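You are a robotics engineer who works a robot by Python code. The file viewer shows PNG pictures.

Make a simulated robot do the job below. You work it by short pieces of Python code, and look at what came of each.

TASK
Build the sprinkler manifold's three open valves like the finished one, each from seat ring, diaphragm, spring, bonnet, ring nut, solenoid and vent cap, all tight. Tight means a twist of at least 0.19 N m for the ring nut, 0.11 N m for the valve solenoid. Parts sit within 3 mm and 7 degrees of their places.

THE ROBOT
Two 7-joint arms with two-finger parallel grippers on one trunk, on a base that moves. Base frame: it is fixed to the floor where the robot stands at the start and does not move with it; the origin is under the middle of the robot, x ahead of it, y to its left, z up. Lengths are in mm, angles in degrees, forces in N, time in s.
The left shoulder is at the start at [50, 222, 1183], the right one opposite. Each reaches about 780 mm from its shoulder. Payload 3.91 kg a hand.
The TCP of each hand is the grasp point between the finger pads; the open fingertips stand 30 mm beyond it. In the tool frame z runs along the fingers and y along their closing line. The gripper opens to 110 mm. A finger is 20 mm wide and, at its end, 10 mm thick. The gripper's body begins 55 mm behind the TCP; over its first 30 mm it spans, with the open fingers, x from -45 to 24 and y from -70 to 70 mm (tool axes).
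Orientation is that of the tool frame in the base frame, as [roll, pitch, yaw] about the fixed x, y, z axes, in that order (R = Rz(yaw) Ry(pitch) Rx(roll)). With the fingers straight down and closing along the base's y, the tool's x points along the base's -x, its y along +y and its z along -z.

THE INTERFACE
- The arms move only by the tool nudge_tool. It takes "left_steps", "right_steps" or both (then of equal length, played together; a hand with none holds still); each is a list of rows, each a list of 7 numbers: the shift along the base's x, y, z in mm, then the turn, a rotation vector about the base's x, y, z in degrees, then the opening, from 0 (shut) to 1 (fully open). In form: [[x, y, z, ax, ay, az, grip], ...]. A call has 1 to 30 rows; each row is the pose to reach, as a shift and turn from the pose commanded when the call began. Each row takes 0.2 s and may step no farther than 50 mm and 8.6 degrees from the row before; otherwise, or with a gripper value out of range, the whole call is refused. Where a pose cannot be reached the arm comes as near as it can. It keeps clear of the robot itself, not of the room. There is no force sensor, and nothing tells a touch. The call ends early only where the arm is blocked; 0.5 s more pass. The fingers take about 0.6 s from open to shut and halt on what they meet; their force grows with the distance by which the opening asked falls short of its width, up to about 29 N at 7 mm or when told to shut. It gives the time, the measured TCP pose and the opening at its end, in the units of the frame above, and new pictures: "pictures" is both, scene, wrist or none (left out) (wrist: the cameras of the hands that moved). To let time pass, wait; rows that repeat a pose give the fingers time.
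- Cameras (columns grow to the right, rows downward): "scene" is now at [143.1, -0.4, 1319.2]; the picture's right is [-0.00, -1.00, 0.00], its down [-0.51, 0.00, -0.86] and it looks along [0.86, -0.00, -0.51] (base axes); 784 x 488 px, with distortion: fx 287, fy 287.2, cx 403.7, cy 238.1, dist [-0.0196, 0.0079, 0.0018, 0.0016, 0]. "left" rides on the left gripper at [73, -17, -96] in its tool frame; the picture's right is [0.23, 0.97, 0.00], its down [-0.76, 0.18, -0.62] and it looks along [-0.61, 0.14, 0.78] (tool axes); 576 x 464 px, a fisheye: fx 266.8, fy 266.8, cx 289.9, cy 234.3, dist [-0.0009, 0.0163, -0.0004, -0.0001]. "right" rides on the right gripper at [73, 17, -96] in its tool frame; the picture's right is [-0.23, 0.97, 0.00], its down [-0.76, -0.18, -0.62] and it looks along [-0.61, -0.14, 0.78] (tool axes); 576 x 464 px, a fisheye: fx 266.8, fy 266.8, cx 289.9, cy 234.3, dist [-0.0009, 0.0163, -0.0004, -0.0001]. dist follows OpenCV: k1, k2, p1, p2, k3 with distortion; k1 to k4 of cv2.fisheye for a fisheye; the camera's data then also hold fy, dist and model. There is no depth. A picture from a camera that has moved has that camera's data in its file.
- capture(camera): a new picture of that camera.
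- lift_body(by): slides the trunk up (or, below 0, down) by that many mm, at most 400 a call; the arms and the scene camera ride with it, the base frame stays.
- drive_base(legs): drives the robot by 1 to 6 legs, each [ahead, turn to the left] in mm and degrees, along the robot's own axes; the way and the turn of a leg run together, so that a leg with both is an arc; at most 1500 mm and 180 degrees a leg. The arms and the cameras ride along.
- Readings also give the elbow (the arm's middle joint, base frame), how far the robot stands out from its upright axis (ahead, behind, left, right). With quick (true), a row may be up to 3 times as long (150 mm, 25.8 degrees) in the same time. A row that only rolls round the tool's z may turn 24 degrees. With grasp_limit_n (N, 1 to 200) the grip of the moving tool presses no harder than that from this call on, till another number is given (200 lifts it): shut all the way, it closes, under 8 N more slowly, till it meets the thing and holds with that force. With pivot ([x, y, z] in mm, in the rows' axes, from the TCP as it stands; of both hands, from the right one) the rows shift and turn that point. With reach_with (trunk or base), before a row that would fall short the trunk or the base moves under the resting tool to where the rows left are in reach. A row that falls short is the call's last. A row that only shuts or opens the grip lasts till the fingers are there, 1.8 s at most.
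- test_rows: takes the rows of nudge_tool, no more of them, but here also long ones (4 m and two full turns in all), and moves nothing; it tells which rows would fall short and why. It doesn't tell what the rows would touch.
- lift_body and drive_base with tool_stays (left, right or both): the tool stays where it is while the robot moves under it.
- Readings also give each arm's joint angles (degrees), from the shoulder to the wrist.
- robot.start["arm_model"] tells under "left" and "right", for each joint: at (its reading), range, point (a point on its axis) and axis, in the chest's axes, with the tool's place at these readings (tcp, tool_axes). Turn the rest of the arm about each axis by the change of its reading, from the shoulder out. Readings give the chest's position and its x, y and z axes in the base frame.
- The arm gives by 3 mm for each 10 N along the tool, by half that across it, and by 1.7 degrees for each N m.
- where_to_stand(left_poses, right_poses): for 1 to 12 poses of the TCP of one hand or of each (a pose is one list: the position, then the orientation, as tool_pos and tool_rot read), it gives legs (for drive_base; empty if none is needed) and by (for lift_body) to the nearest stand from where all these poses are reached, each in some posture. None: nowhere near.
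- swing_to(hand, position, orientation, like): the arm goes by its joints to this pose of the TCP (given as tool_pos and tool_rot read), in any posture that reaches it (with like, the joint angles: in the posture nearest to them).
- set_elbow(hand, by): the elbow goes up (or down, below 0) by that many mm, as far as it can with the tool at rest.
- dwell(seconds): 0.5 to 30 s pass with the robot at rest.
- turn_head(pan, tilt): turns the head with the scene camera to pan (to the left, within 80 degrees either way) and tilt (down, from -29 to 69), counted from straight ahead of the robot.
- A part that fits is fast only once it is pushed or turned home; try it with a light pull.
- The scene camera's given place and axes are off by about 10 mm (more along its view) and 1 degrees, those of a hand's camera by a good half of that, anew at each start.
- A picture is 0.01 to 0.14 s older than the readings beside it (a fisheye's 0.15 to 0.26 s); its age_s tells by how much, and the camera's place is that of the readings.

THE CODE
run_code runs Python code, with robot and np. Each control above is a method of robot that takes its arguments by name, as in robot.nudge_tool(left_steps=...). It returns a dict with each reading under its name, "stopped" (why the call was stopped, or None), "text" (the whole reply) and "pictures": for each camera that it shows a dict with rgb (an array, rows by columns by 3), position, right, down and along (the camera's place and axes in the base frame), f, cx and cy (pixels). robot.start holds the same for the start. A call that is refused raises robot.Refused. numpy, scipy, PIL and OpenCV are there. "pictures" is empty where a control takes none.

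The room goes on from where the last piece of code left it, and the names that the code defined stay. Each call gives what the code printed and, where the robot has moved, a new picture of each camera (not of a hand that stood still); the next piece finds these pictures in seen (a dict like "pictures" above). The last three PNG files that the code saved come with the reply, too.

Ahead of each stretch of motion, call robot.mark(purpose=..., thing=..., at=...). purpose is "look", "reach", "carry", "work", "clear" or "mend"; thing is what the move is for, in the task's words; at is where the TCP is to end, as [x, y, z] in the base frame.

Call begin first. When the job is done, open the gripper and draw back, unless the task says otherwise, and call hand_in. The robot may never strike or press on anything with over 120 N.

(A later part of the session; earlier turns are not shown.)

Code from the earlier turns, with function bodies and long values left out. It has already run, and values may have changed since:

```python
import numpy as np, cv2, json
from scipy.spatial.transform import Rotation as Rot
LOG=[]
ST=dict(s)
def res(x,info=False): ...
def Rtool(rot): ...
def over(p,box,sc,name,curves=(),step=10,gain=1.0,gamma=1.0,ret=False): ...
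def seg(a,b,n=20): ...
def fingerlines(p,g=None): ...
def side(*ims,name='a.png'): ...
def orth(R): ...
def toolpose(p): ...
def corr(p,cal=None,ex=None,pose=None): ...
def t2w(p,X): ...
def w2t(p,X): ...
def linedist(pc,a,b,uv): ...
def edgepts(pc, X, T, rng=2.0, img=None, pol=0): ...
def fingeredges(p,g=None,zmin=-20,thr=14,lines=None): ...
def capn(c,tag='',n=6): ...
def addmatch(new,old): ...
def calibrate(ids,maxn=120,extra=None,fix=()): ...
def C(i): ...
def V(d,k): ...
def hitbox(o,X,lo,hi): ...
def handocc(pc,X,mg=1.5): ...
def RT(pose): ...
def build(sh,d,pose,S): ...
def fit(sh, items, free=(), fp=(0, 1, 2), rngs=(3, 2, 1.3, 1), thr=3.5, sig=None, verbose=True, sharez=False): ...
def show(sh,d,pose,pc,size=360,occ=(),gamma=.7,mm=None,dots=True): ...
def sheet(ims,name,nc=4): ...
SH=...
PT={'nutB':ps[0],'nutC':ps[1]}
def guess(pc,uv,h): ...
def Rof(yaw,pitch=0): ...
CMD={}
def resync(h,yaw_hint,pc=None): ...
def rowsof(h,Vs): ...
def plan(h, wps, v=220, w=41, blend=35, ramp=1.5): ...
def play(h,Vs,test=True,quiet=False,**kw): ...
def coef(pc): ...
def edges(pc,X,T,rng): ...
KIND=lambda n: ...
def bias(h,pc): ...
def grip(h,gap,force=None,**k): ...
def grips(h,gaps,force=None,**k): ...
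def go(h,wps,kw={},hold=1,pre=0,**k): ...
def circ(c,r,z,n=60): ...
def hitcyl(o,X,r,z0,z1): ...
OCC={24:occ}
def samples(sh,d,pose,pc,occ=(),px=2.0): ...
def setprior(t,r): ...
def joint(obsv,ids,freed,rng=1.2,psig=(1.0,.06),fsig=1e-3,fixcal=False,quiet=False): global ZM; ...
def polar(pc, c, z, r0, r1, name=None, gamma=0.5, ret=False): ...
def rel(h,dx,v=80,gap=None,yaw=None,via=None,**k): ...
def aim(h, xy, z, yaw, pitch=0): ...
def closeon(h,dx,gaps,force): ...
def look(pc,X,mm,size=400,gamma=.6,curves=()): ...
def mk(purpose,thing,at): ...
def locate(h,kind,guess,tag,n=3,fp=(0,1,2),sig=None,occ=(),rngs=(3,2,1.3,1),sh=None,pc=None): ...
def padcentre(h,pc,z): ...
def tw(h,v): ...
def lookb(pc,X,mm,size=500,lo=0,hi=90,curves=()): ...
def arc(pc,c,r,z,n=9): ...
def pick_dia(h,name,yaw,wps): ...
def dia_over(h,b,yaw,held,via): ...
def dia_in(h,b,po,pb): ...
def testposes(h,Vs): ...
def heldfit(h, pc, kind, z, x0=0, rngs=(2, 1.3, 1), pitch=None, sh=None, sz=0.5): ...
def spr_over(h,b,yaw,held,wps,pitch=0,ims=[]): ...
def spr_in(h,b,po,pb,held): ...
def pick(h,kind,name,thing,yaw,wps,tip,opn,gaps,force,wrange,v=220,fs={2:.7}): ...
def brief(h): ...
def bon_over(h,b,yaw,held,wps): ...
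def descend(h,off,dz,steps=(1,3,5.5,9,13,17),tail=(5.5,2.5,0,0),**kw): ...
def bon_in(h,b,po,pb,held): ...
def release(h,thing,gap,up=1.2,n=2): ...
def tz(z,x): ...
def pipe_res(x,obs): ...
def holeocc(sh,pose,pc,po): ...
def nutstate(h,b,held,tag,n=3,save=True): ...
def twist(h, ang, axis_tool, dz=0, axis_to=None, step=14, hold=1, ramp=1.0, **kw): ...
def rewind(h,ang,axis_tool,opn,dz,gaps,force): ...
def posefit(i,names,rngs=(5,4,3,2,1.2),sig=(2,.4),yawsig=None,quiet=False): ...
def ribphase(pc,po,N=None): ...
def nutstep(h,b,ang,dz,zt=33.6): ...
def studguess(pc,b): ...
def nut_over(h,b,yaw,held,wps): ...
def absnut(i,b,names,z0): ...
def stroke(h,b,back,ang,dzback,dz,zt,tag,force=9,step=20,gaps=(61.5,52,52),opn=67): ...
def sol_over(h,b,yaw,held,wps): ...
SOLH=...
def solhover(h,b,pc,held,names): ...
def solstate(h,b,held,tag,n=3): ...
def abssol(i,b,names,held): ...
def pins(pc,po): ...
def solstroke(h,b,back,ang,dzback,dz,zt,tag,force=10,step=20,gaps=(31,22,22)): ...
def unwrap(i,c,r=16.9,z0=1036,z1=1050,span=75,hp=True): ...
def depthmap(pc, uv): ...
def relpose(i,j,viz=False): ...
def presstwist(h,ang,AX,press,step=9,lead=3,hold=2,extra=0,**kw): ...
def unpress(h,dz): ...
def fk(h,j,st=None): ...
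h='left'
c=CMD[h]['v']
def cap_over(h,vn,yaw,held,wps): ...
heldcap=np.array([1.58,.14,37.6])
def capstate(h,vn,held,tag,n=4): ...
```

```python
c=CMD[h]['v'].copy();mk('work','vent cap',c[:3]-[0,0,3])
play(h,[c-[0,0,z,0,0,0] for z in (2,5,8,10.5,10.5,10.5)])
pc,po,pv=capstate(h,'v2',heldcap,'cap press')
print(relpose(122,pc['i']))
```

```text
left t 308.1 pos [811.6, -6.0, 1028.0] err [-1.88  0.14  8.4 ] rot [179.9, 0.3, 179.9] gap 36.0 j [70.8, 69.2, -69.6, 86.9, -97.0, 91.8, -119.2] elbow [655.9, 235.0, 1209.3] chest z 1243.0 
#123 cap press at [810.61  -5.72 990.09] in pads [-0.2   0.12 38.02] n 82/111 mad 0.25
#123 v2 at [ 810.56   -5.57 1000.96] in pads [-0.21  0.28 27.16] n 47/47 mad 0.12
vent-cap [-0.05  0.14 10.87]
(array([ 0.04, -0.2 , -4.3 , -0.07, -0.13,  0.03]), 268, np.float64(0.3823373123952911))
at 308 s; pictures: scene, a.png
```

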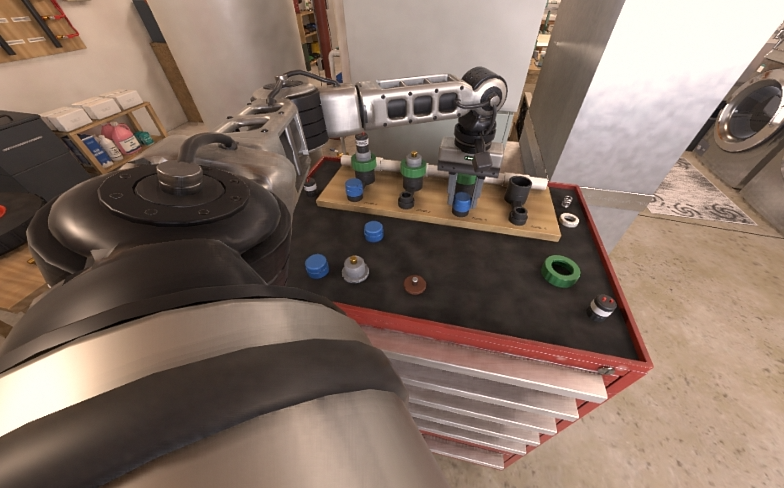

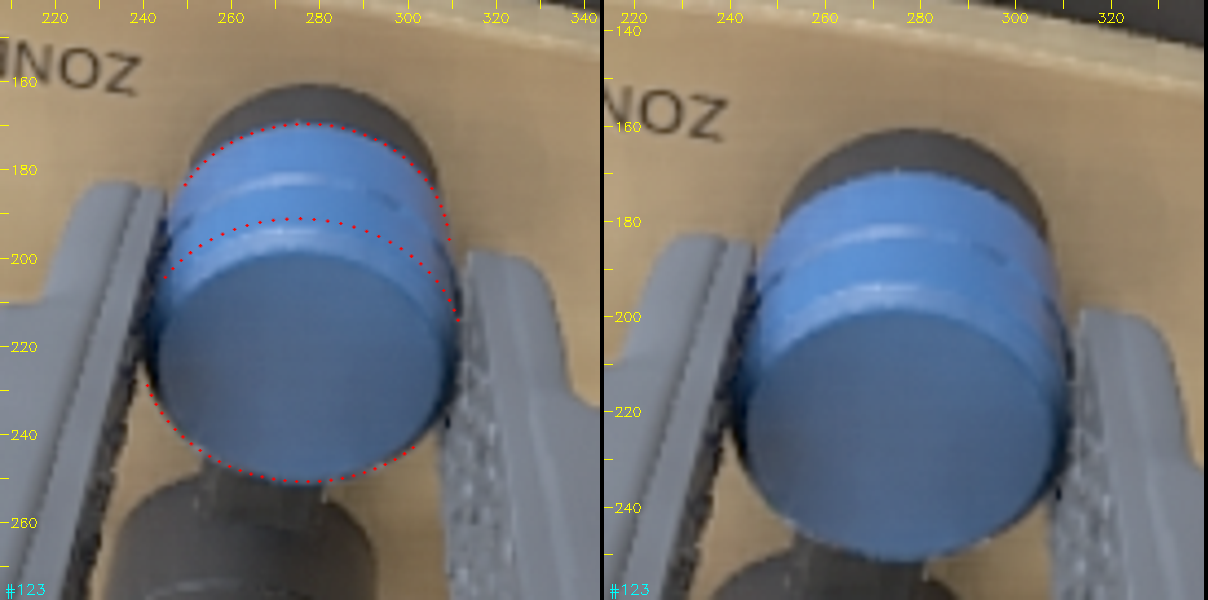

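```python
c=CMD[h]['v'].copy();mk('work','vent cap',c[:3]+[0,0,8])
play(h,[c+[0,0,z,0,0,0] for z in (4,8.2,8.2,8.2)])
pc,po,pv=capstate(h,'v2',heldcap,'cap pull')
print(relpose(123,pc['i']),relpose(122,pc['i']))
```

```text
left t 309.0 pos [811.1, -5.9, 1028.4] err [-2.38  0.24  0.6 ] rot [179.9, 0.2, 179.8] gap 36.0 j [70.9, 69.3, -69.6, 87.1, -96.9, 92.1, -119.1] elbow [654.0, 237.2, 1209.6] chest z 1242.3 
#124 cap pull at [810.46  -6.03 990.44] in pads [-0.23  0.16 38.01] n 82/111 mad 0.25
#124 v2 at [ 810.97   -6.05 1000.97] in pads [-0.77  0.15 27.48] n 46/46 mad 0.12
vent-cap [ 0.51 -0.02 10.53]
(array([-0.59,  0.1 ,  0.42,  0.05,  0.05, -0.04]), 300, np.float64(0.1497942426641103)) (array([-0.51, -0.01, -3.91, -0.03, -0.05, -0.01]), 271, np.float64(0.3742042976674562))
at 309 s; pictures: scene, a.png
```

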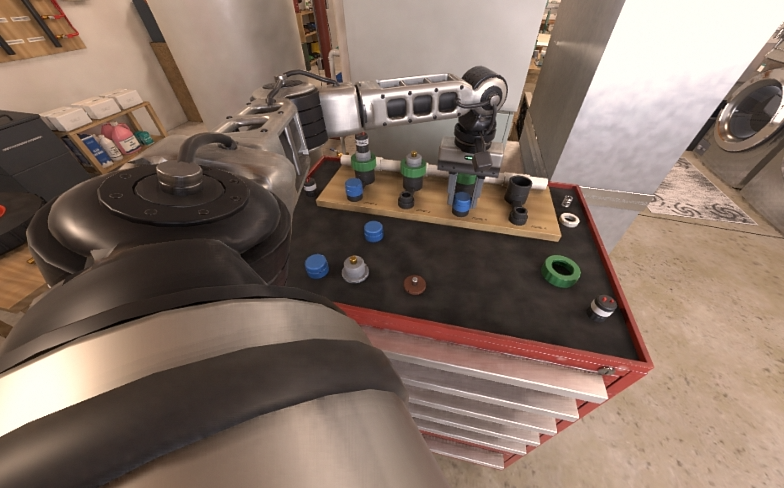

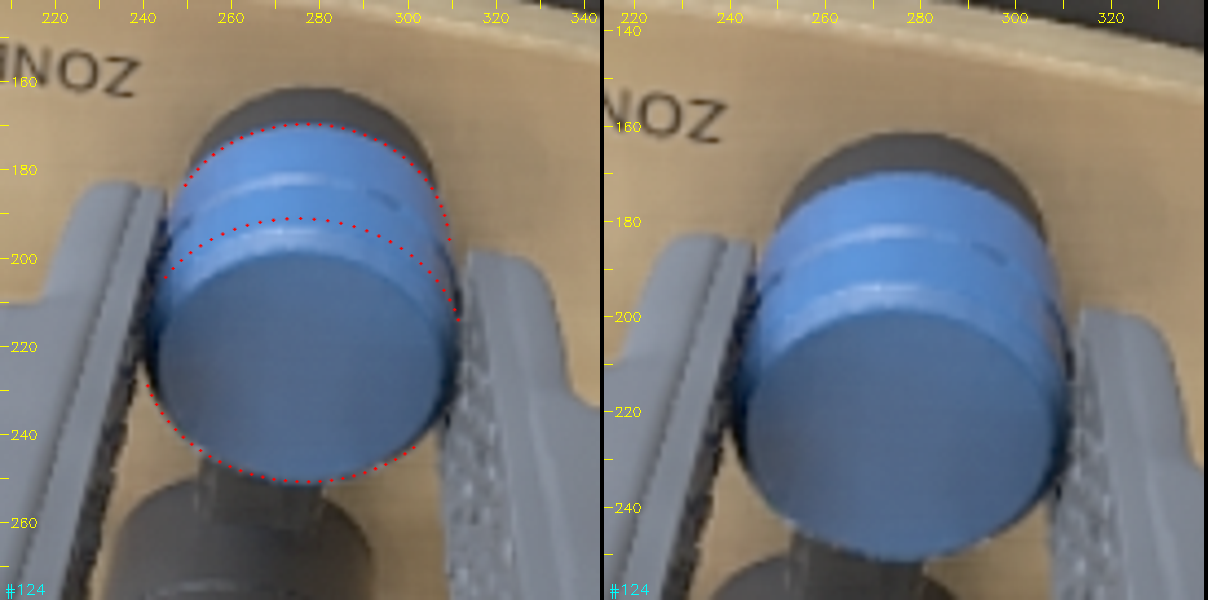

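```python
for i in (121,122,123,124):
    OCC[i]=[(PT['b1'],17.5,1030,1053),(PT['nut0'],17.5,1030,1092)]
    e=posefit(i,['b3','v3','v1','cap0','nut1','nut0','capB'],rngs=(4,3,2,1.2),sig=(3,.15));OCC[i]=[]
    print(i,corr(LOG[i],ex=e)['T'])
```

```text
121 [ 1.17 -0.23 -0.94 -0.15  0.35  0.25] {'b3': 0.2, 'v3': 0.37, 'v1': 0.19, 'cap0': 0.34, 'nut1': 0.38, 'nut0': 0.36, 'capB': 0.48}
121 [ 814.44   -9.45 1049.54]
122 [ 0.54 -1.    1.5  -0.22  0.44  0.26] {'b3': 0.19, 'v3': 0.24, 'v1': 0.18, 'cap0': 0.31, 'nut1': 0.17, 'nut0': 0.39, 'capB': 0.33}
122 [ 813.8    -7.46 1031.53]
123 [ 2.11 -1.68 -0.71 -0.24  0.39  0.25] {'b3': 0.18, 'v3': 0.22, 'v1': 0.17, 'cap0': 0.33, 'nut1': 0.14, 'nut0': 0.35, 'capB': 0.34}
123 [ 813.81   -7.73 1027.41]
124 [ 1.64 -1.18 -0.63 -0.22  0.37  0.27] {'b3': 0.21, 'v3': 0.26, 'v1': 0.19, 'cap0': 0.33, 'nut1': 0.19, 'nut0': 0.35, 'capB': 0.32}
124 [ 813.24   -7.58 1027.82]
at 309 s; pictures: none, as the robot has not moved
```

```python
def handz(i,names,occ=None):
    OCC[i]=occ or [(PT['b1'],17.5,1030,1053),(PT['b2'],17.5,1030,1092),(PT['nut0'],17.5,1030,1092)]
    e=posefit(i,names,rngs=(4,3,2,1.2),sig=(3,.15),quiet=True);OCC[i]=[];T=corr(LOG[i],ex=e)['T'];print('#%d hand by picture'%i,T);return T
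c=CMD[h]['v'].copy()
play(h,[c+[0,0,2.6,0,0,0]]*3)
pc,po,pv=capstate(h,'v2',heldcap,'cap pull')
handz(pc['i'],['b3','v3','v1','cap0','nut1','nut0','capB']);print(CMD[h]['v'])
```

```text
left t 309.7 pos [811.5, -6.1, 1028.4] err [-1.98  0.04 -2.  ] rot [179.9, 0.1, 179.9] gap 36.0 j [70.9, 69.3, -69.5, 87.2, -96.9, 92.1, -119.0] elbow [654.0, 237.2, 1209.6] chest z 1243.1 
#125 cap pull at [810.75  -6.18 990.63] in pads [-0.17  0.18 37.82] n 81/111 mad 0.25
#125 v2 at [ 811.32   -6.24 1000.99] in pads [-0.77  0.12 27.47] n 46/46 mad 0.12
vent-cap [ 0.58 -0.06 10.36]
#125 hand by picture [ 813.32   -7.58 1027.76]
[ 813.48   -6.14 1030.4   180.     29.      0.  ]
at 310 s; pictures: scene, a.png
```

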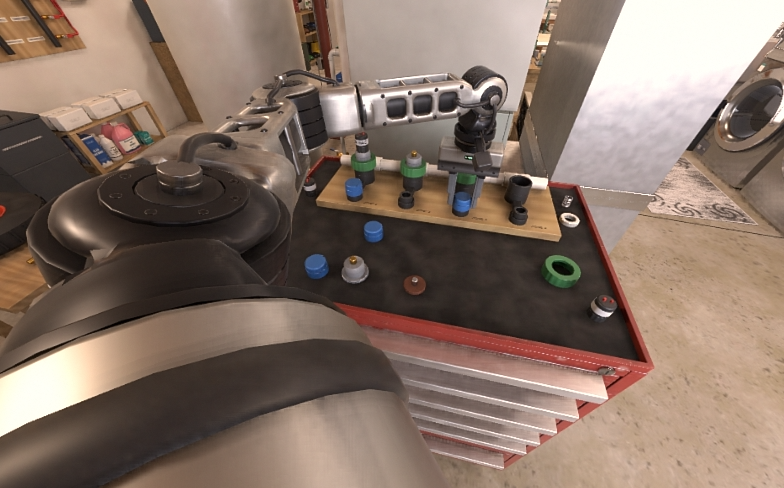

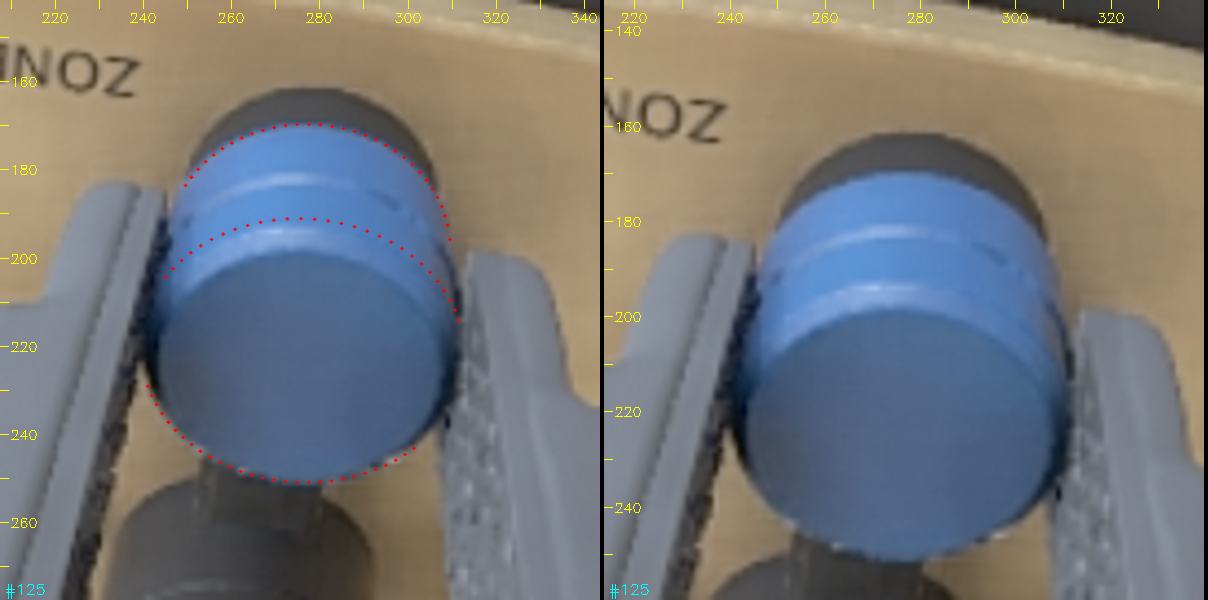

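```python
PT['cap2']=np.r_[PT['v2'][:2],989.5,0,0]
_go=go
def go(h,wps,kw={},hold=1,pre=0,**k):
    if 'w' not in k and all(abs((a[5] if len(a)>5 else 0))<1e-6 for a in wps) and abs(CMD[h]['v'][5])<.01 and max(abs(a[3]-CMD[h]['v'][3]) for a in wps)>100:
        c0=CMD[h]['v'].copy()
        try: return _go(h,wps,kw,hold,pre,w=85,**k)
        except robot.Refused as e:
            print('refused fast roll:',e)
            if np.abs(CMD[h]['v']-c0).max()>0: raise
    return _go(h,wps,kw,hold,pre,**k)
release(h,'vent cap',50,up=0,n=2)
c=CMD[h]['v']
held=pick(h,'sol','solA','solenoid',450,[(c[0]-2,c[1],1072,180,50,0,130),(790,60,1085,230,46),(795,300,1080,440,40)],12,40,[35.5,31.5,22,22,22],7,(26,30))
print(held)
```

```text
refused fast roll: row 3 steps farther than a row can; nothing moved
left t 319.3 pos [813.0, 343.9, 999.4] err [-0.08  0.01 -0.12] rot [179.9, 0.0, 89.9] gap 40.5 j [61.9, 108.0, -84.1, 75.7, -76.0, 71.9, 100.5] elbow [539.6, 376.6, 1272.5] chest z 1237.4 
#126 solA pre at [814.33 346.59 957.25] in pads [ 1.45  1.17 42.28] n 167/189 mad 0.25
left t 321.1 pos [813.7, 345.9, 999.1] err [-0.2   1.   -0.42] rot [-180.0, 0.0, 89.9] gap 27.2 j [64.6, 107.8, -85.6, 75.4, -77.1, 72.9, 100.5] elbow [537.9, 377.1, 1271.9] chest z 1237.3 
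#127 solA held at [813.92 347.31 958.12] in pads [ 0.51  0.09 40.88] n 119/132 mad 0.25
[ 2.01  0.26 40.88]
at 321 s; pictures: scene, left, a.png
```

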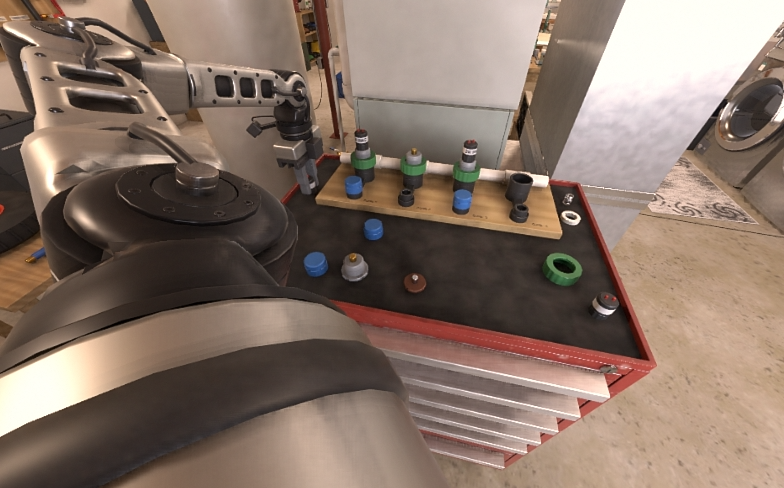

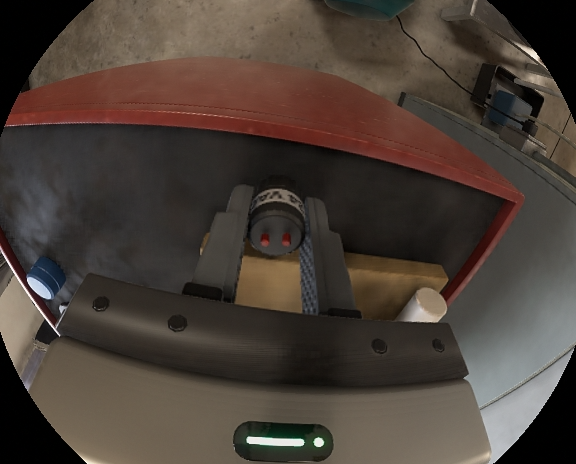

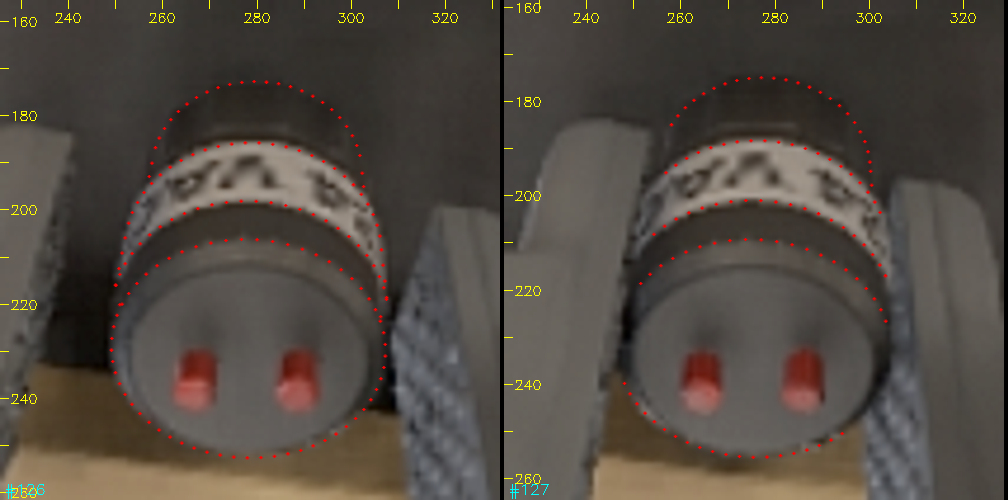

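```python
go=_go
held=np.array([2.0,.27,41.5])
pc,po,pb=sol_over(h,'b1',488,held,[(812,342,1090,456,22),(818,215,1146,474,22)])
pc,po,pb=solhover(h,'b1',pc,held,['nut1','nut2','v1','cap2','b3','v3','nut0','cap0'])
```

```text
left t 324.8 pos [884.8, 110.5, 1129.2] err [ 0.67 -0.35 -0.1 ] rot [179.9, 0.0, 128.0] gap 27.2 j [70.4, 70.8, -43.2, 67.1, -108.2, 113.0, 162.4] elbow [652.9, 248.2, 1209.3] chest z 1236.8 
#128 sol over b1 at [ 883.72  111.86 1088.44] in pads [ 0.36  0.06 41.02] n 128/132 mad 0.25
#128 b1 at [ 884.17  113.86 1018.99] in pads [  1.67   1.51 110.47] n 33/38 mad 0.12
offset [  0.45   2.01 -69.45]
128 [-0.73 -1.24 -0.36  0.03 -0.01  0.27] {'nut1': 0.36, 'nut2': 0.28, 'v1': 0.25, 'cap2': 0.28, 'b3': 0.13, 'v3': 0.6, 'nut0': 0.35, 'cap0': 0.85}
#128 sol at [ 883.03  110.62 1088.03] in pads [ 0.33  0.08 41.08] n 159/166 mad 0.25
#128 b1 at [ 883.4   112.69 1018.75] in pads [  1.7    1.49 110.36] n 33/38 mad 0.13
offset [  0.37   2.07 -69.28]
at 325 s; pictures: scene, left, a.png
```

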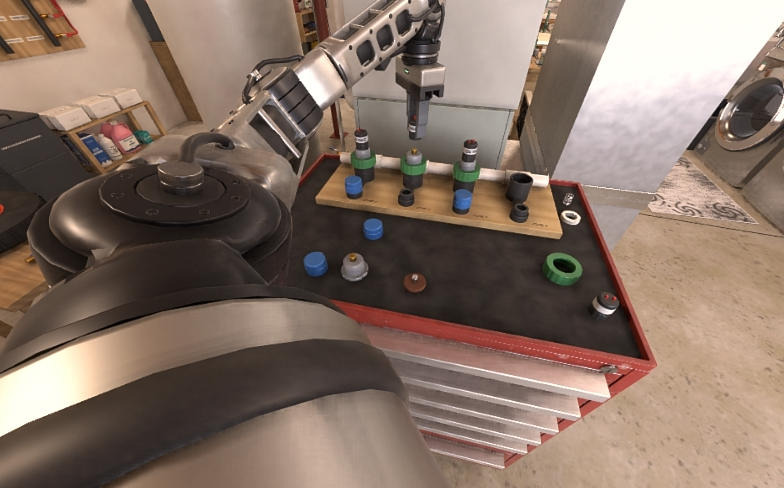

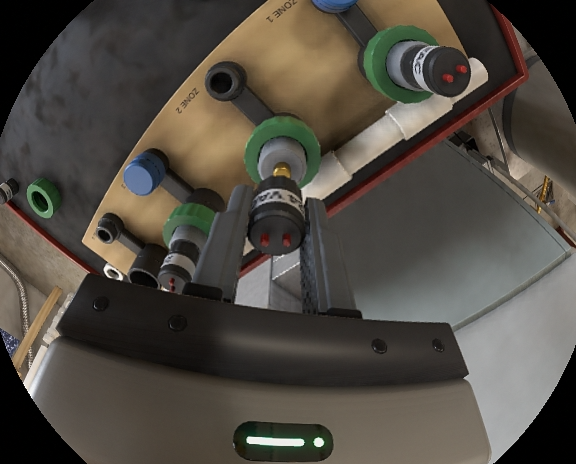

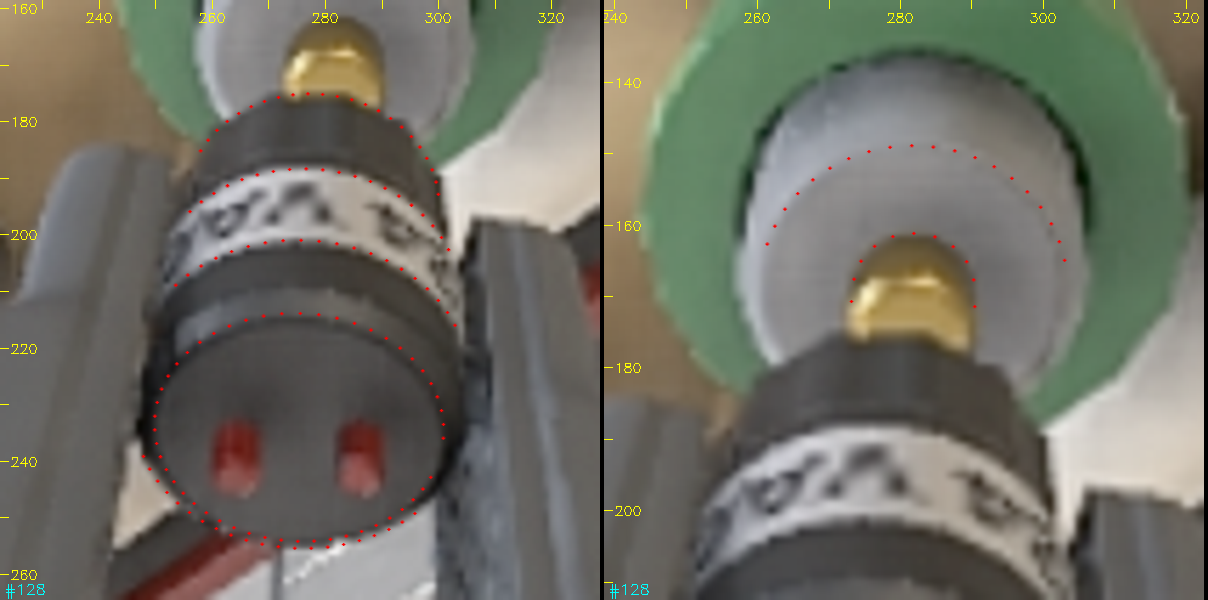

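```python
held=w2t(pc,po[:3])
descend(h,np.array([.3,1.9]),-32.8,steps=(1,3.5,8,14,20),tail=(8,4.5,2,0,0),grasp_limit_n=10)
pc,po,pn,im=solstate(h,'b1',held,'sol set',4)
print(CMD[h]['v'])
```

```text
left t 326.9 pos [884.3, 112.7, 1098.9] err [-0.13 -0.05  2.4 ] rot [179.8, 0.1, 128.0] gap 27.2 j [64.7, 72.6, -43.4, 68.7, -105.7, 107.6, 163.1] elbow [647.3, 253.5, 1206.0] chest z 1237.0 
#129 sol set at [ 883.18  114.37 1057.66] in pads [ 0.43  0.08 41.06] n 154/165 mad 0.25
#129 nut at [ 883.62  114.44 1014.14] in pads [ 0.28  0.29 84.59] n 154/169 mad 0.37
sol minus nut [-0.43 -0.08 43.52] yaw lag 0.02 pins 102.2
[ 884.43  112.75 1096.5   488.     22.      0.  ]
at 327 s; pictures: scene, left, a.png
```

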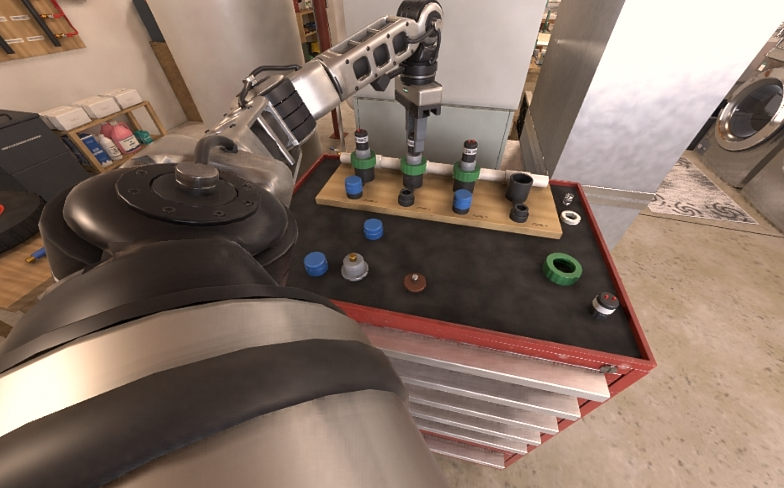

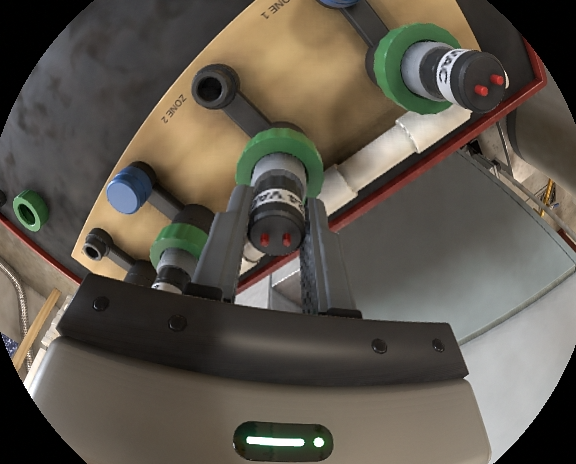

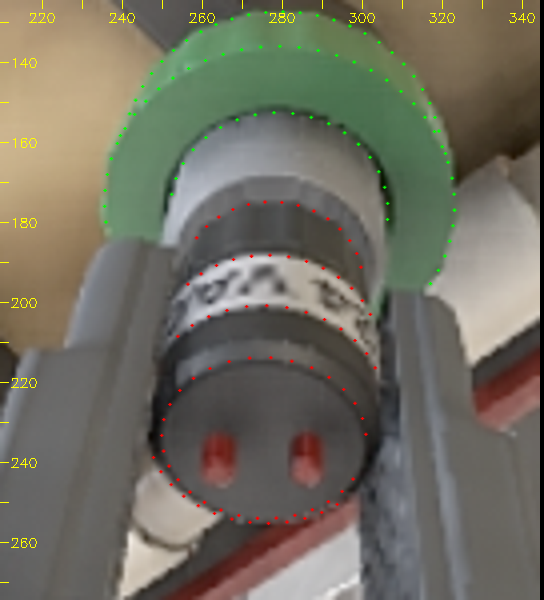

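```python
AX=np.array([1.9,.27]);N1=['nut1','nut2','v1','cap2','b3','v3','nut0','cap0']
def solz(h,b,pc,held,names):
    T=handz(pc['i'],names,[(PT['b1'],17.5,1030,1092),(PT['b2'],17.5,1030,1092),(PT['b3'],17.5,1030,1092),(PT['nut0'],17.5,1030,1092)]);print('solenoid bottom %.2f'%(T[2]-held[2]));return T[2]-held[2]
def solstroke2(h,b,back,ang,up,press,extra,force,tag,names,step=22,zt=41.3):
    rewind(h,back,AX,37,up,[31,22,22] if force<20 else [31,20,20],force)
    pc=corr(capn(h,'regrip',2));pc,po=locate(h,'sol',t2w(pc,[AX[0],AX[1],zt]),'regrip',pc=pc,rngs=(2,1.5,1,1),sig={2:.8},sh=SOLH);a0=pins(pc,po)
    presstwist(h,ang,AX,press,step=step,extra=extra)
    pc,po,pn,im=solstate(h,b,w2t(pc,po[:3]),tag,4);a1=pins(pc,po);print('slip',round((a1-a0+60)%180-60,1));solz(h,b,pc,w2t(pc,po[:3]),names);return pc,po
solz(h,'b1',pc,w2t(pc,po[:3]),N1)
mk('work','solenoid',CMD[h]['v'][:3]-[0,0,3])
twist(h,330,AX,dz=-1.4,step=20,hold=2,ramp=1.5,grasp_limit_n=12)
pc,po,pn,im=solstate(h,'b1',w2t(pc,po[:3]),'sol 330',4);solz(h,'b1',pc,w2t(pc,po[:3]),N1)
```

```text
#129 hand by picture [ 883.63  110.64 1098.38]
solenoid bottom 1057.31
left t 331.0 pos [883.5, 112.9, 1097.9] err [-1.64 -0.55  2.8 ] rot [180.0, 0.1, 158.1] gap 27.2 j [70.3, 74.2, -52.4, 68.6, -102.1, 105.2, -166.4] elbow [648.8, 258.3, 1217.0] chest z 1236.8 
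#130 sol 330 at [ 882.05  113.61 1056.45] in pads [ 0.34  0.22 41.27] n 154/166 mad 0.25
#130 nut at [ 882.71  113.47 1016.01] in pads [-0.23  0.35 81.72] n 144/152 mad 0.38
sol minus nut [-0.66  0.14 40.44] yaw lag 0.09 pins 103.5
#130 hand by picture [ 884.05  111.8  1097.04]
solenoid bottom 1055.77
at 331 s; pictures: scene, left, a.png
```

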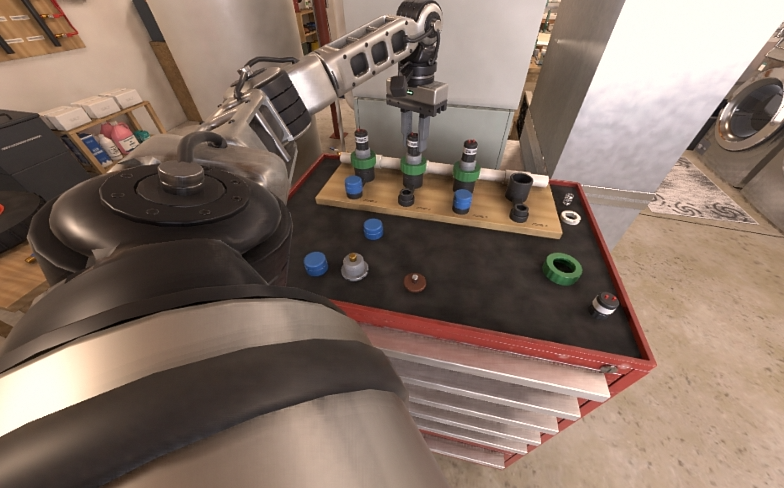

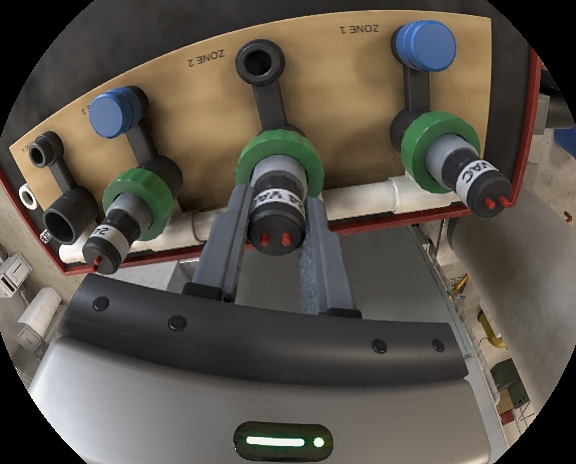

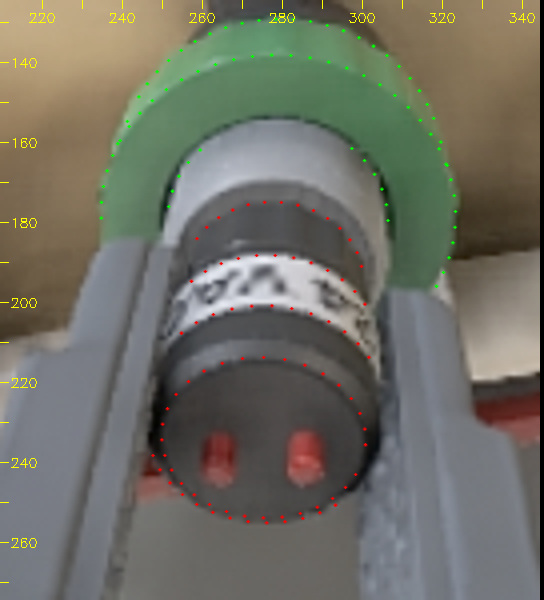

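```python
pc,po=solstroke2(h,'b1',332,332,2.3,3.2,1.3,14,'sol 662',N1)
pc,po=solstroke2(h,'b1',332,332,3.2,3.2,1.3,14,'sol 994',N1)
print(CMD[h]['v'])
```

```text
left t 336.1 pos [883.0, 112.7, 1098.4] err [-1.49 -0.09  1.  ] rot [179.9, 0.0, 130.1] gap 27.7 j [63.5, 72.3, -41.5, 68.8, -106.4, 108.3, 165.0] elbow [649.3, 252.7, 1205.0] chest z 1236.3 
#131 regrip at [ 882.49  113.84 1056.65] in pads [ 0.02  0.11 41.61] n 158/172 mad 0.25
left t 340.4 pos [884.1, 114.1, 1095.7] err [-1.04  0.65  2.8 ] rot [-179.8, 0.2, 158.0] gap 27.6 j [70.7, 74.5, -53.6, 68.6, -101.4, 104.4, -166.5] elbow [648.2, 260.6, 1217.8] chest z 1237.1 
#132 sol 662 at [ 883.16  114.39 1053.88] in pads [-0.22  0.33 42.1 ] n 155/172 mad 0.25
#132 nut at [ 882.83  114.61 1016.18] in pads [ 0.31  0.5  79.8 ] n 159/170 mad 0.38
sol minus nut [ 0.34 -0.21 37.7 ] yaw lag -0.06 pins 132.4
slip 2.2
#132 hand by picture [ 883.85  111.76 1096.11]
solenoid bottom 1054.01
left t 345.5 pos [885.1, 113.0, 1097.3] err [0.61 0.21 1.2 ] rot [-179.9, -0.1, 129.9] gap 26.9 j [64.5, 72.4, -43.3, 68.4, -105.8, 107.7, 164.9] elbow [648.3, 257.0, 1204.4] chest z 1235.4 
#133 regrip at [ 883.64  114.65 1055.58] in pads [ 0.69  0.22 41.5 ] n 147/163 mad 0.25
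left t 349.8 pos [884.3, 112.6, 1095.6] err [-0.84 -0.85  4.  ] rot [180.0, 0.0, 158.1] gap 26.9 j [69.7, 74.1, -52.0, 68.5, -102.1, 104.9, -166.3] elbow [645.5, 261.4, 1215.2] chest z 1236.2 
#134 sol 994 at [ 882.35  113.66 1053.45] in pads [ 0.48  0.23 42.12] n 149/161 mad 0.13
#134 nut at [ 882.98  113.91 1016.64] in pads [ 0.04  0.7  78.94] n 135/150 mad 0.37
sol minus nut [-0.64 -0.25 36.82] yaw lag 0.17 pins 160.2
slip -0.7
#134 hand by picture [ 884.05  111.4  1094.91]
solenoid bottom 1052.79
[ 885.14  113.45 1091.6   158.     22.      0.  ]
at 350 s; pictures: scene, a.png
```

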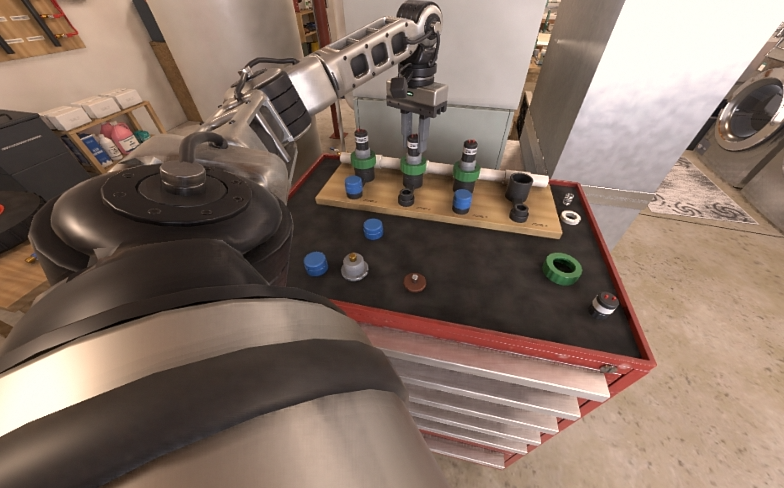

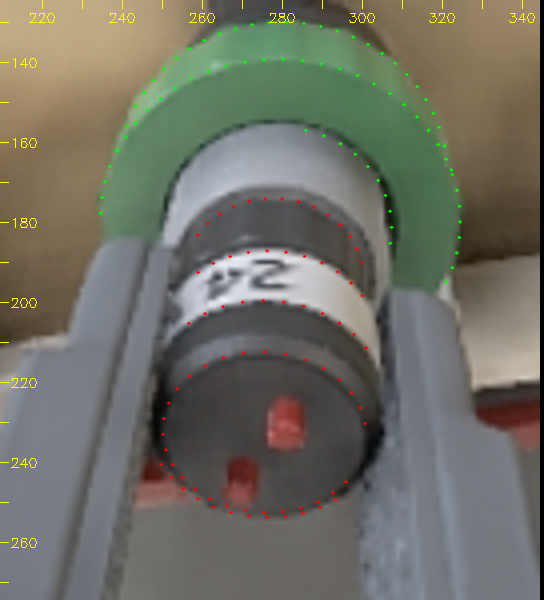

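```python
pc,po=solstroke2(h,'b1',270,270,3.6,8,0.5,29,'sol 1264',N1,step=16)
for j in (130,132,134): print(j,relpose(j,pc['i']))
print(CMD[h]['v'])
```

```text
left t 354.4 pos [881.6, 113.6, 1095.4] err [-0.91  0.85  0.2 ] rot [179.9, 0.0, 68.0] gap 26.8 j [67.3, 73.8, -47.5, 69.5, -103.5, 106.7, 103.9] elbow [647.0, 259.5, 1206.2] chest z 1232.1 
#135 regrip at [ 882.93  114.54 1054.23] in pads [ 0.11  0.08 41.37] n 146/161 mad 0.25
Traceback (most recent call last):
  File "code127", line 1, in <module>
    pc,po=solstroke2(h,'b1',270,270,3.6,8,0.5,29,'sol 1264',N1,step=16)
          ~~~~~~~~~~^^^^^^^^^^^^^^^^^^^^^^^^^^^^^^^^^^^^^^^^^^^^^^^^^^^
  File "code125", line 7, in solstroke2
    presstwist(h,ang,AX,press,step=step,extra=extra)
    ~~~~~~~~~~^^^^^^^^^^^^^^^^^^^^^^^^^^^^^^^^^^^^^^
  File "code110", line 6, in presstwist
    return play(h,Vs+[Vs[-1]]*hold,**kw)
  File "code21", line 41, in play
    r=keep(robot.nudge_tool(**{h+'_steps':rows},**kw))
           ~~~~~~~~~~~~~~~~^^^^^^^^^^^^^^^^^^^^^^^^^^
Refused: row 3 steps farther than a row can; nothing moved
at 354 s; pictures: scene, left
```

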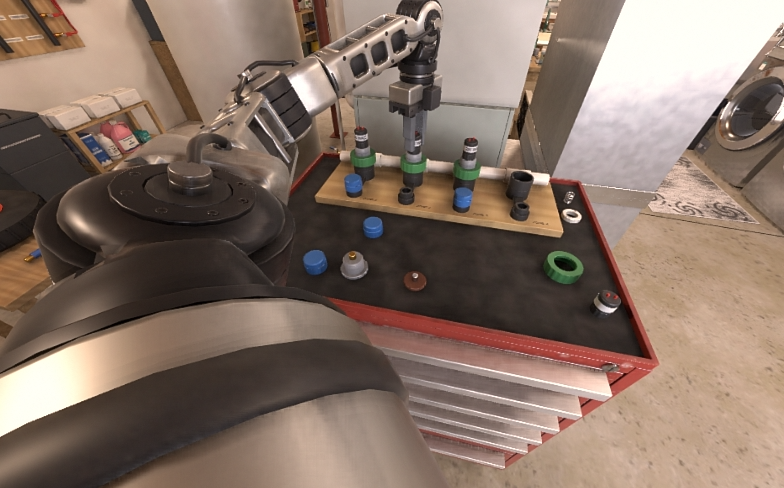

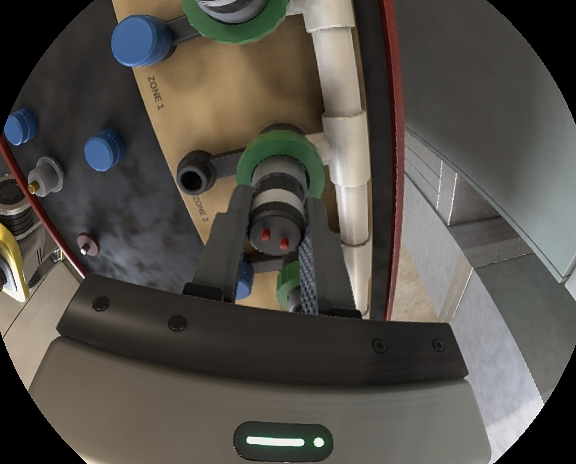

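```python
a0=pins(C(135),np.array([882.93,114.54,1054.23]))
presstwist(h,270,AX,8,step=16,lead=2,extra=.5)
pc,po,pn,im=solstate(h,'b1',np.array([1.7,.25,41.6]),'sol 1264',4);print('slip',pins(pc,po)-a0);solz(h,'b1',pc,w2t(pc,po[:3]),N1)
for j in (130,132,134): print(j,relpose(j,pc['i']))
print(CMD[h]['v'])
```

```text
left t 359.0 pos [885.1, 112.3, 1095.3] err [-0.04 -1.15  8.6 ] rot [-179.8, 0.4, 158.3] gap 26.7 j [72.1, 74.5, -55.0, 68.3, -101.0, 104.2, -166.2] elbow [645.4, 262.8, 1213.8] chest z 1233.9 
#136 sol 1264 at [ 884.    113.12 1053.  ] in pads [-0.2   0.35 42.22] n 150/161 mad 0.25
#136 nut at [ 883.38  113.77 1017.24] in pads [ 0.87  0.84 77.97] n 154/172 mad 0.37
sol minus nut [ 0.62 -0.65 35.75] yaw lag 0.27 pins 71.3
slip -0.20000000000000284
#136 hand by picture [ 883.95  111.32 1094.5 ]
solenoid bottom 1052.28
130 (array([-0.2 , -0.55, -2.9 , -0.33, -0.23, -0.04]), 421, np.float64(0.31010471566388403))
132 (array([ 0.14, -0.45, -1.88, -0.2 , -0.08, -0.03]), 422, np.float64(0.2363749958225731))
134 (array([-0.16, -0.08, -0.58, -0.26, -0.26, -0.06]), 436, np.float64(0.2265364141402112))
[ 885.14  113.45 1086.7   158.     20.      0.  ]
at 359 s; pictures: scene, left, a.png
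```

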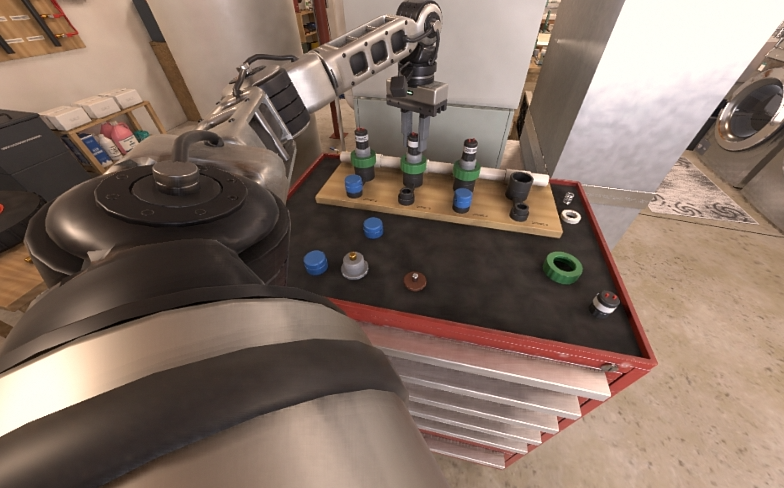

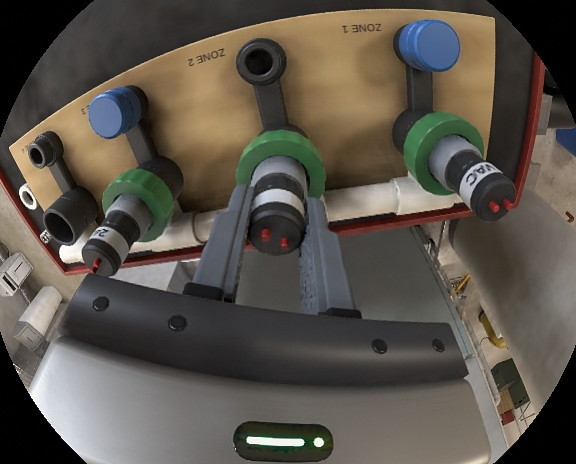

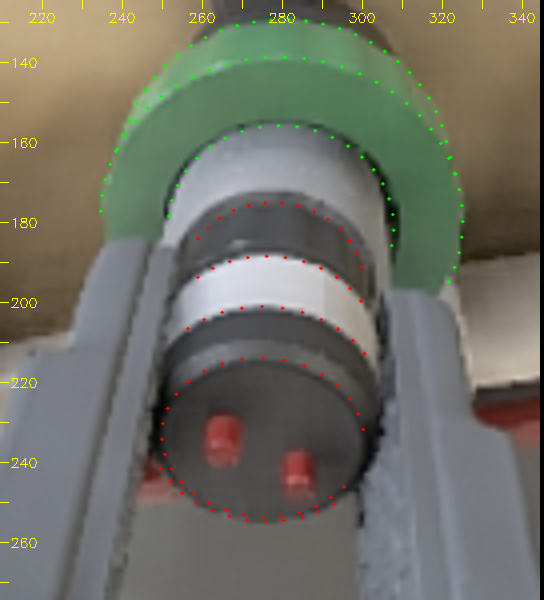

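```python
def yawof(R): return Rot.from_matrix(R).as_euler('xyz',degrees=True)
for i in (99,101,103,106,108,111,116,118,119,121,122,123,124,125,128,129,130,131,132,133,134,135,136):
    names=['nut1','nut2','v1','b3','v3','nut0','cap0']+(['cap2'] if i>125 else ['v2'] if i<119 else [])
    OCC[i]=[(PT['b1'],17.5,1030,1092 if i>127 else 1062),(PT['b2'],17.5,1030,1092),(PT['nut0'],17.5,1030,1092)]
    try:
        e=posefit(i,names,rngs=(4,3,2,1.2),sig=(3,.5),quiet=True)
        print(i,LOG[i]['tag'],'read',np.round(yawof(corr(LOG[i])['Rt']),2),'pic',np.round(yawof(corr(LOG[i],ex=e)['Rt']),2),np.round(e,2))
    except Exception as ex_: print(i,ex_)
    OCC[i]=[]
print(ST["left joints allow a turn about the tool's z of"])
```

```text
99 sol 332 read [179.89   0.18 148.76] pic [179.9    0.2  149.06] [ 0.26 -1.49 -1.24 -0.02 -0.01  0.31]
101 sol 666 read [179.84   0.06 148.62] pic [179.89   0.16 149.13] [ 0.3  -1.65 -1.11 -0.1  -0.06  0.5 ]
103 sol 1000 read [179.93   0.05 148.82] pic [179.93   0.08 149.27] [ 0.81 -1.78 -0.44 -0.02 -0.02  0.45]
106 sol 1334 read [-179.84   -0.09  148.78] pic [-179.91   -0.09  149.16] [ 0.21 -0.81 -0.52  0.06 -0.04  0.38]
108 sol 1668 read [-179.88    0.18  148.55] pic [-179.85    0.24  149.04] [ 0.77 -1.39 -0.55 -0.06 -0.04  0.49]
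111 sol 2002 read [179.95  -0.08 148.82] pic [-179.96   -0.11  149.17] [ 0.03 -0.72 -0.64 -0.07  0.08  0.35]
116 sol press read [-179.86    0.22  149.27] pic [-179.88    0.27  149.66] [ 0.78 -1.49 -0.11 -0.01 -0.05  0.39]
118 sol press2 read [-179.9     0.29  149.24] pic [-179.96    0.24  149.63] [ 0.41 -1.22 -0.92  0.07  0.01  0.39]
119 capC pre read [179.94   0.2  179.93] pic [-179.8    -0.19  179.8 ] [ 1.31  1.42  0.34 -0.26  0.38 -0.12]
121 cap over read [179.95   0.24 179.88] pic [ 180.      0.04 -179.76] [ 1.16 -0.7  -1.19 -0.05  0.2   0.37]
122 cap set read [179.93   0.24 179.87] pic [-179.98   -0.1  -179.79] [ 0.51 -1.48  1.19 -0.09  0.33  0.34]
123 cap press read [179.94   0.32 179.93] pic [-179.94   -0.01 -179.74] [ 2.11 -2.08 -0.96 -0.13  0.33  0.33]
124 cap pull read [179.94   0.21 179.86] pic [-179.97    0.01 -179.81] [ 1.55 -1.56 -0.95 -0.09  0.2   0.34]
125 cap pull read [179.95   0.14 179.92] pic [-179.94   -0.11 -179.85] [ 1.23 -1.36 -0.93 -0.11  0.25  0.23]
128 sol over read [179.89  -0.01 128.  ] pic [179.66  -0.09 128.42] [-1.16 -1.6   0.05  0.21 -0.12  0.42]
129 sol set read [179.76   0.07 128.02] pic [179.67  -0.02 128.45] [-0.39 -2.02 -0.3   0.13 -0.01  0.43]
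130 sol 330 read [-179.99    0.14  158.09] pic [179.86  -0.02 158.65] [ 0.58 -0.87 -0.67  0.19  0.09  0.56]
131 regrip read [179.88  -0.04 130.09] pic [179.81  -0.17 130.5 ] [ 0.07 -1.07 -0.57  0.15  0.03  0.41]
132 sol 662 read [-179.86    0.2   157.94] pic [179.95   0.2  158.66] [-0.3  -1.91  0.15  0.18 -0.07  0.71]
133 regrip read [-179.95   -0.13  129.91] pic [179.85  -0.28 130.35] [-0.91 -1.94 -0.64  0.25 -0.06  0.44]
134 sol 994 read [180.     0.09 158.17] pic [179.98  -0.05 158.68] [ 0.15 -1.2  -0.69  0.07  0.12  0.52]
135 regrip read [179.9   -0.    68.03] pic [179.89  -0.22  68.31] [-0.82 -1.82 -0.29  0.2  -0.09  0.29]
136 sol 1264 read [-179.81    0.4   158.27] pic [-179.87    0.31  158.62] [-0.8  -1.1  -0.72  0.09  0.07  0.35]
[0.0, -340.0]
at 359 s; pictures: none, as the robot has not moved
```

```python
c=CMD[h]['v'].copy()
for a in (3,5,8): print(a,robot.test_rows(left_steps=rowsof(h,[c-[0,0,0,a,0,0]]))['text'][:200])
```

```text
3 every row is in reach
5 every row is in reach
8 every row is in reach
at 359 s; pictures: scene
```

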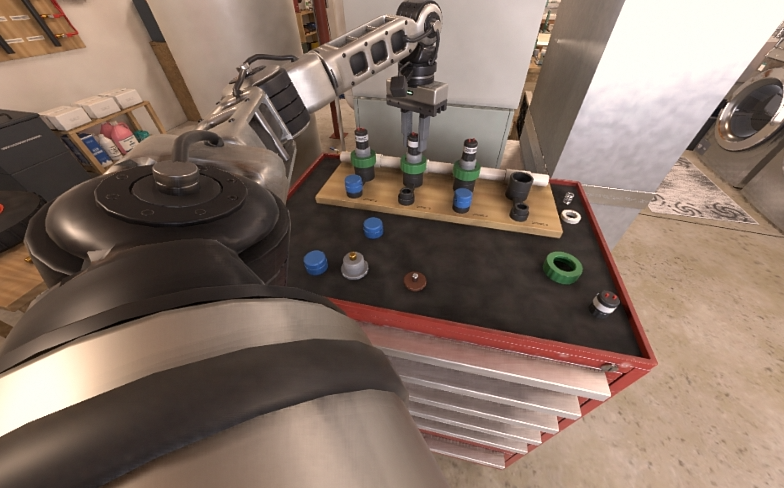

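```python
def absyaw(i,names,occ=None):
    OCC[i]=occ or [(PT['b1'],17.5,1030,1092),(PT['b2'],17.5,1030,1092),(PT['b3'],17.5,1030,1092),(PT['nut0'],17.5,1030,1092)]
    e=posefit(i,names,rngs=(4,3,2,1.2),sig=(3,.5),quiet=True);OCC[i]=[];p=corr(LOG[i],ex=e);y=yawof(p['Rt']);print('#%d pic pose'%i,p['T'],np.round(y,2),'lag %.2f'%((y[2]-CMD[LOG[i]['cam']]['v'][3]+180)%360-180));return y
c=CMD[h]['v'].copy()
play(h,[c-[0,0,2,a,0,0] for a in (0.3,1,1.7,2.3,2.7,3,3)])
p=capn(h,'slow twist',6);absyaw(p['i'],N1);print(relpose(136,p['i']))
```

```text
left t 360.5 pos [885.1, 112.1, 1095.2] err [-0.04 -1.35 10.5 ] rot [-179.9, 0.6, 155.4] gap 26.7 j [72.0, 74.6, -55.0, 68.5, -101.0, 104.1, -169.0] elbow [645.4, 262.8, 1213.8] chest z 1233.9 
#137 pic pose [ 884.1   111.2  1094.47] [-179.93    0.38  155.81] lag 0.81
(array([-0.06, -0.08,  0.15,  0.11, -0.18, -2.77]), 306, np.float64(0.6508729920046812))
at 361 s; pictures: scene
```

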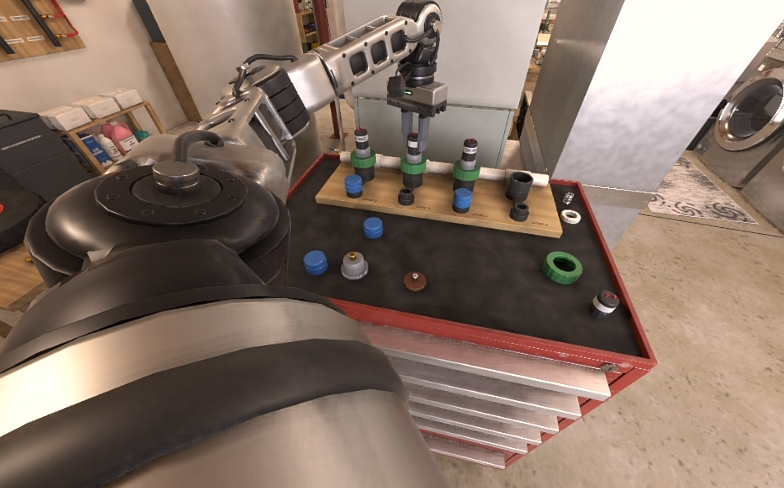

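```python
c=CMD[h]['v'].copy();mk('clear','solenoid',c[:3]+[0,0,50])
play(h,[c+[0,0,z,0,0,0] for z in (4,8,9.8,9.8)])
p=capn(h,'unpressed',6);absyaw(p['i'],N1);print(relpose(137,p['i']))
c=CMD[h]['v'].copy();c[4]=46
play(h,[c]*2,grasp_limit_n=200)
p=capn(h,'opened',6);absyaw(p['i'],N1);print(relpose(137,p['i']))
```

```text
left t 361.6 pos [884.7, 113.5, 1094.6] err [-0.44  0.05  0.1 ] rot [-179.9, 0.1, 155.0] gap 26.7 j [72.2, 74.7, -55.0, 68.6, -101.0, 104.6, -169.4] elbow [645.1, 261.6, 1213.9] chest z 1233.3 
#138 pic pose [ 884.27  111.34 1094.6 ] [-179.94    0.15  155.25] lag 0.25
(array([ 0.52,  0.25,  0.49,  0.14,  0.33, -0.56]), 397, np.float64(0.34913645436157725))
left t 362.3 pos [884.4, 111.8, 1094.8] err [-0.74 -1.65  0.3 ] rot [-179.9, 0.1, 155.0] gap 45.8 j [72.3, 74.5, -55.0, 68.5, -101.1, 104.7, -169.4] elbow [646.5, 263.3, 1215.5] chest z 1233.4 
#139 pic pose [ 884.25  111.4  1094.87] [-180.      0.19  155.29] lag 0.29
(array([ 0.62,  0.36,  0.72,  0.16,  0.32, -0.52]), 404, np.float64(0.32524189413263166))
at 362 s; pictures: scene, left
```

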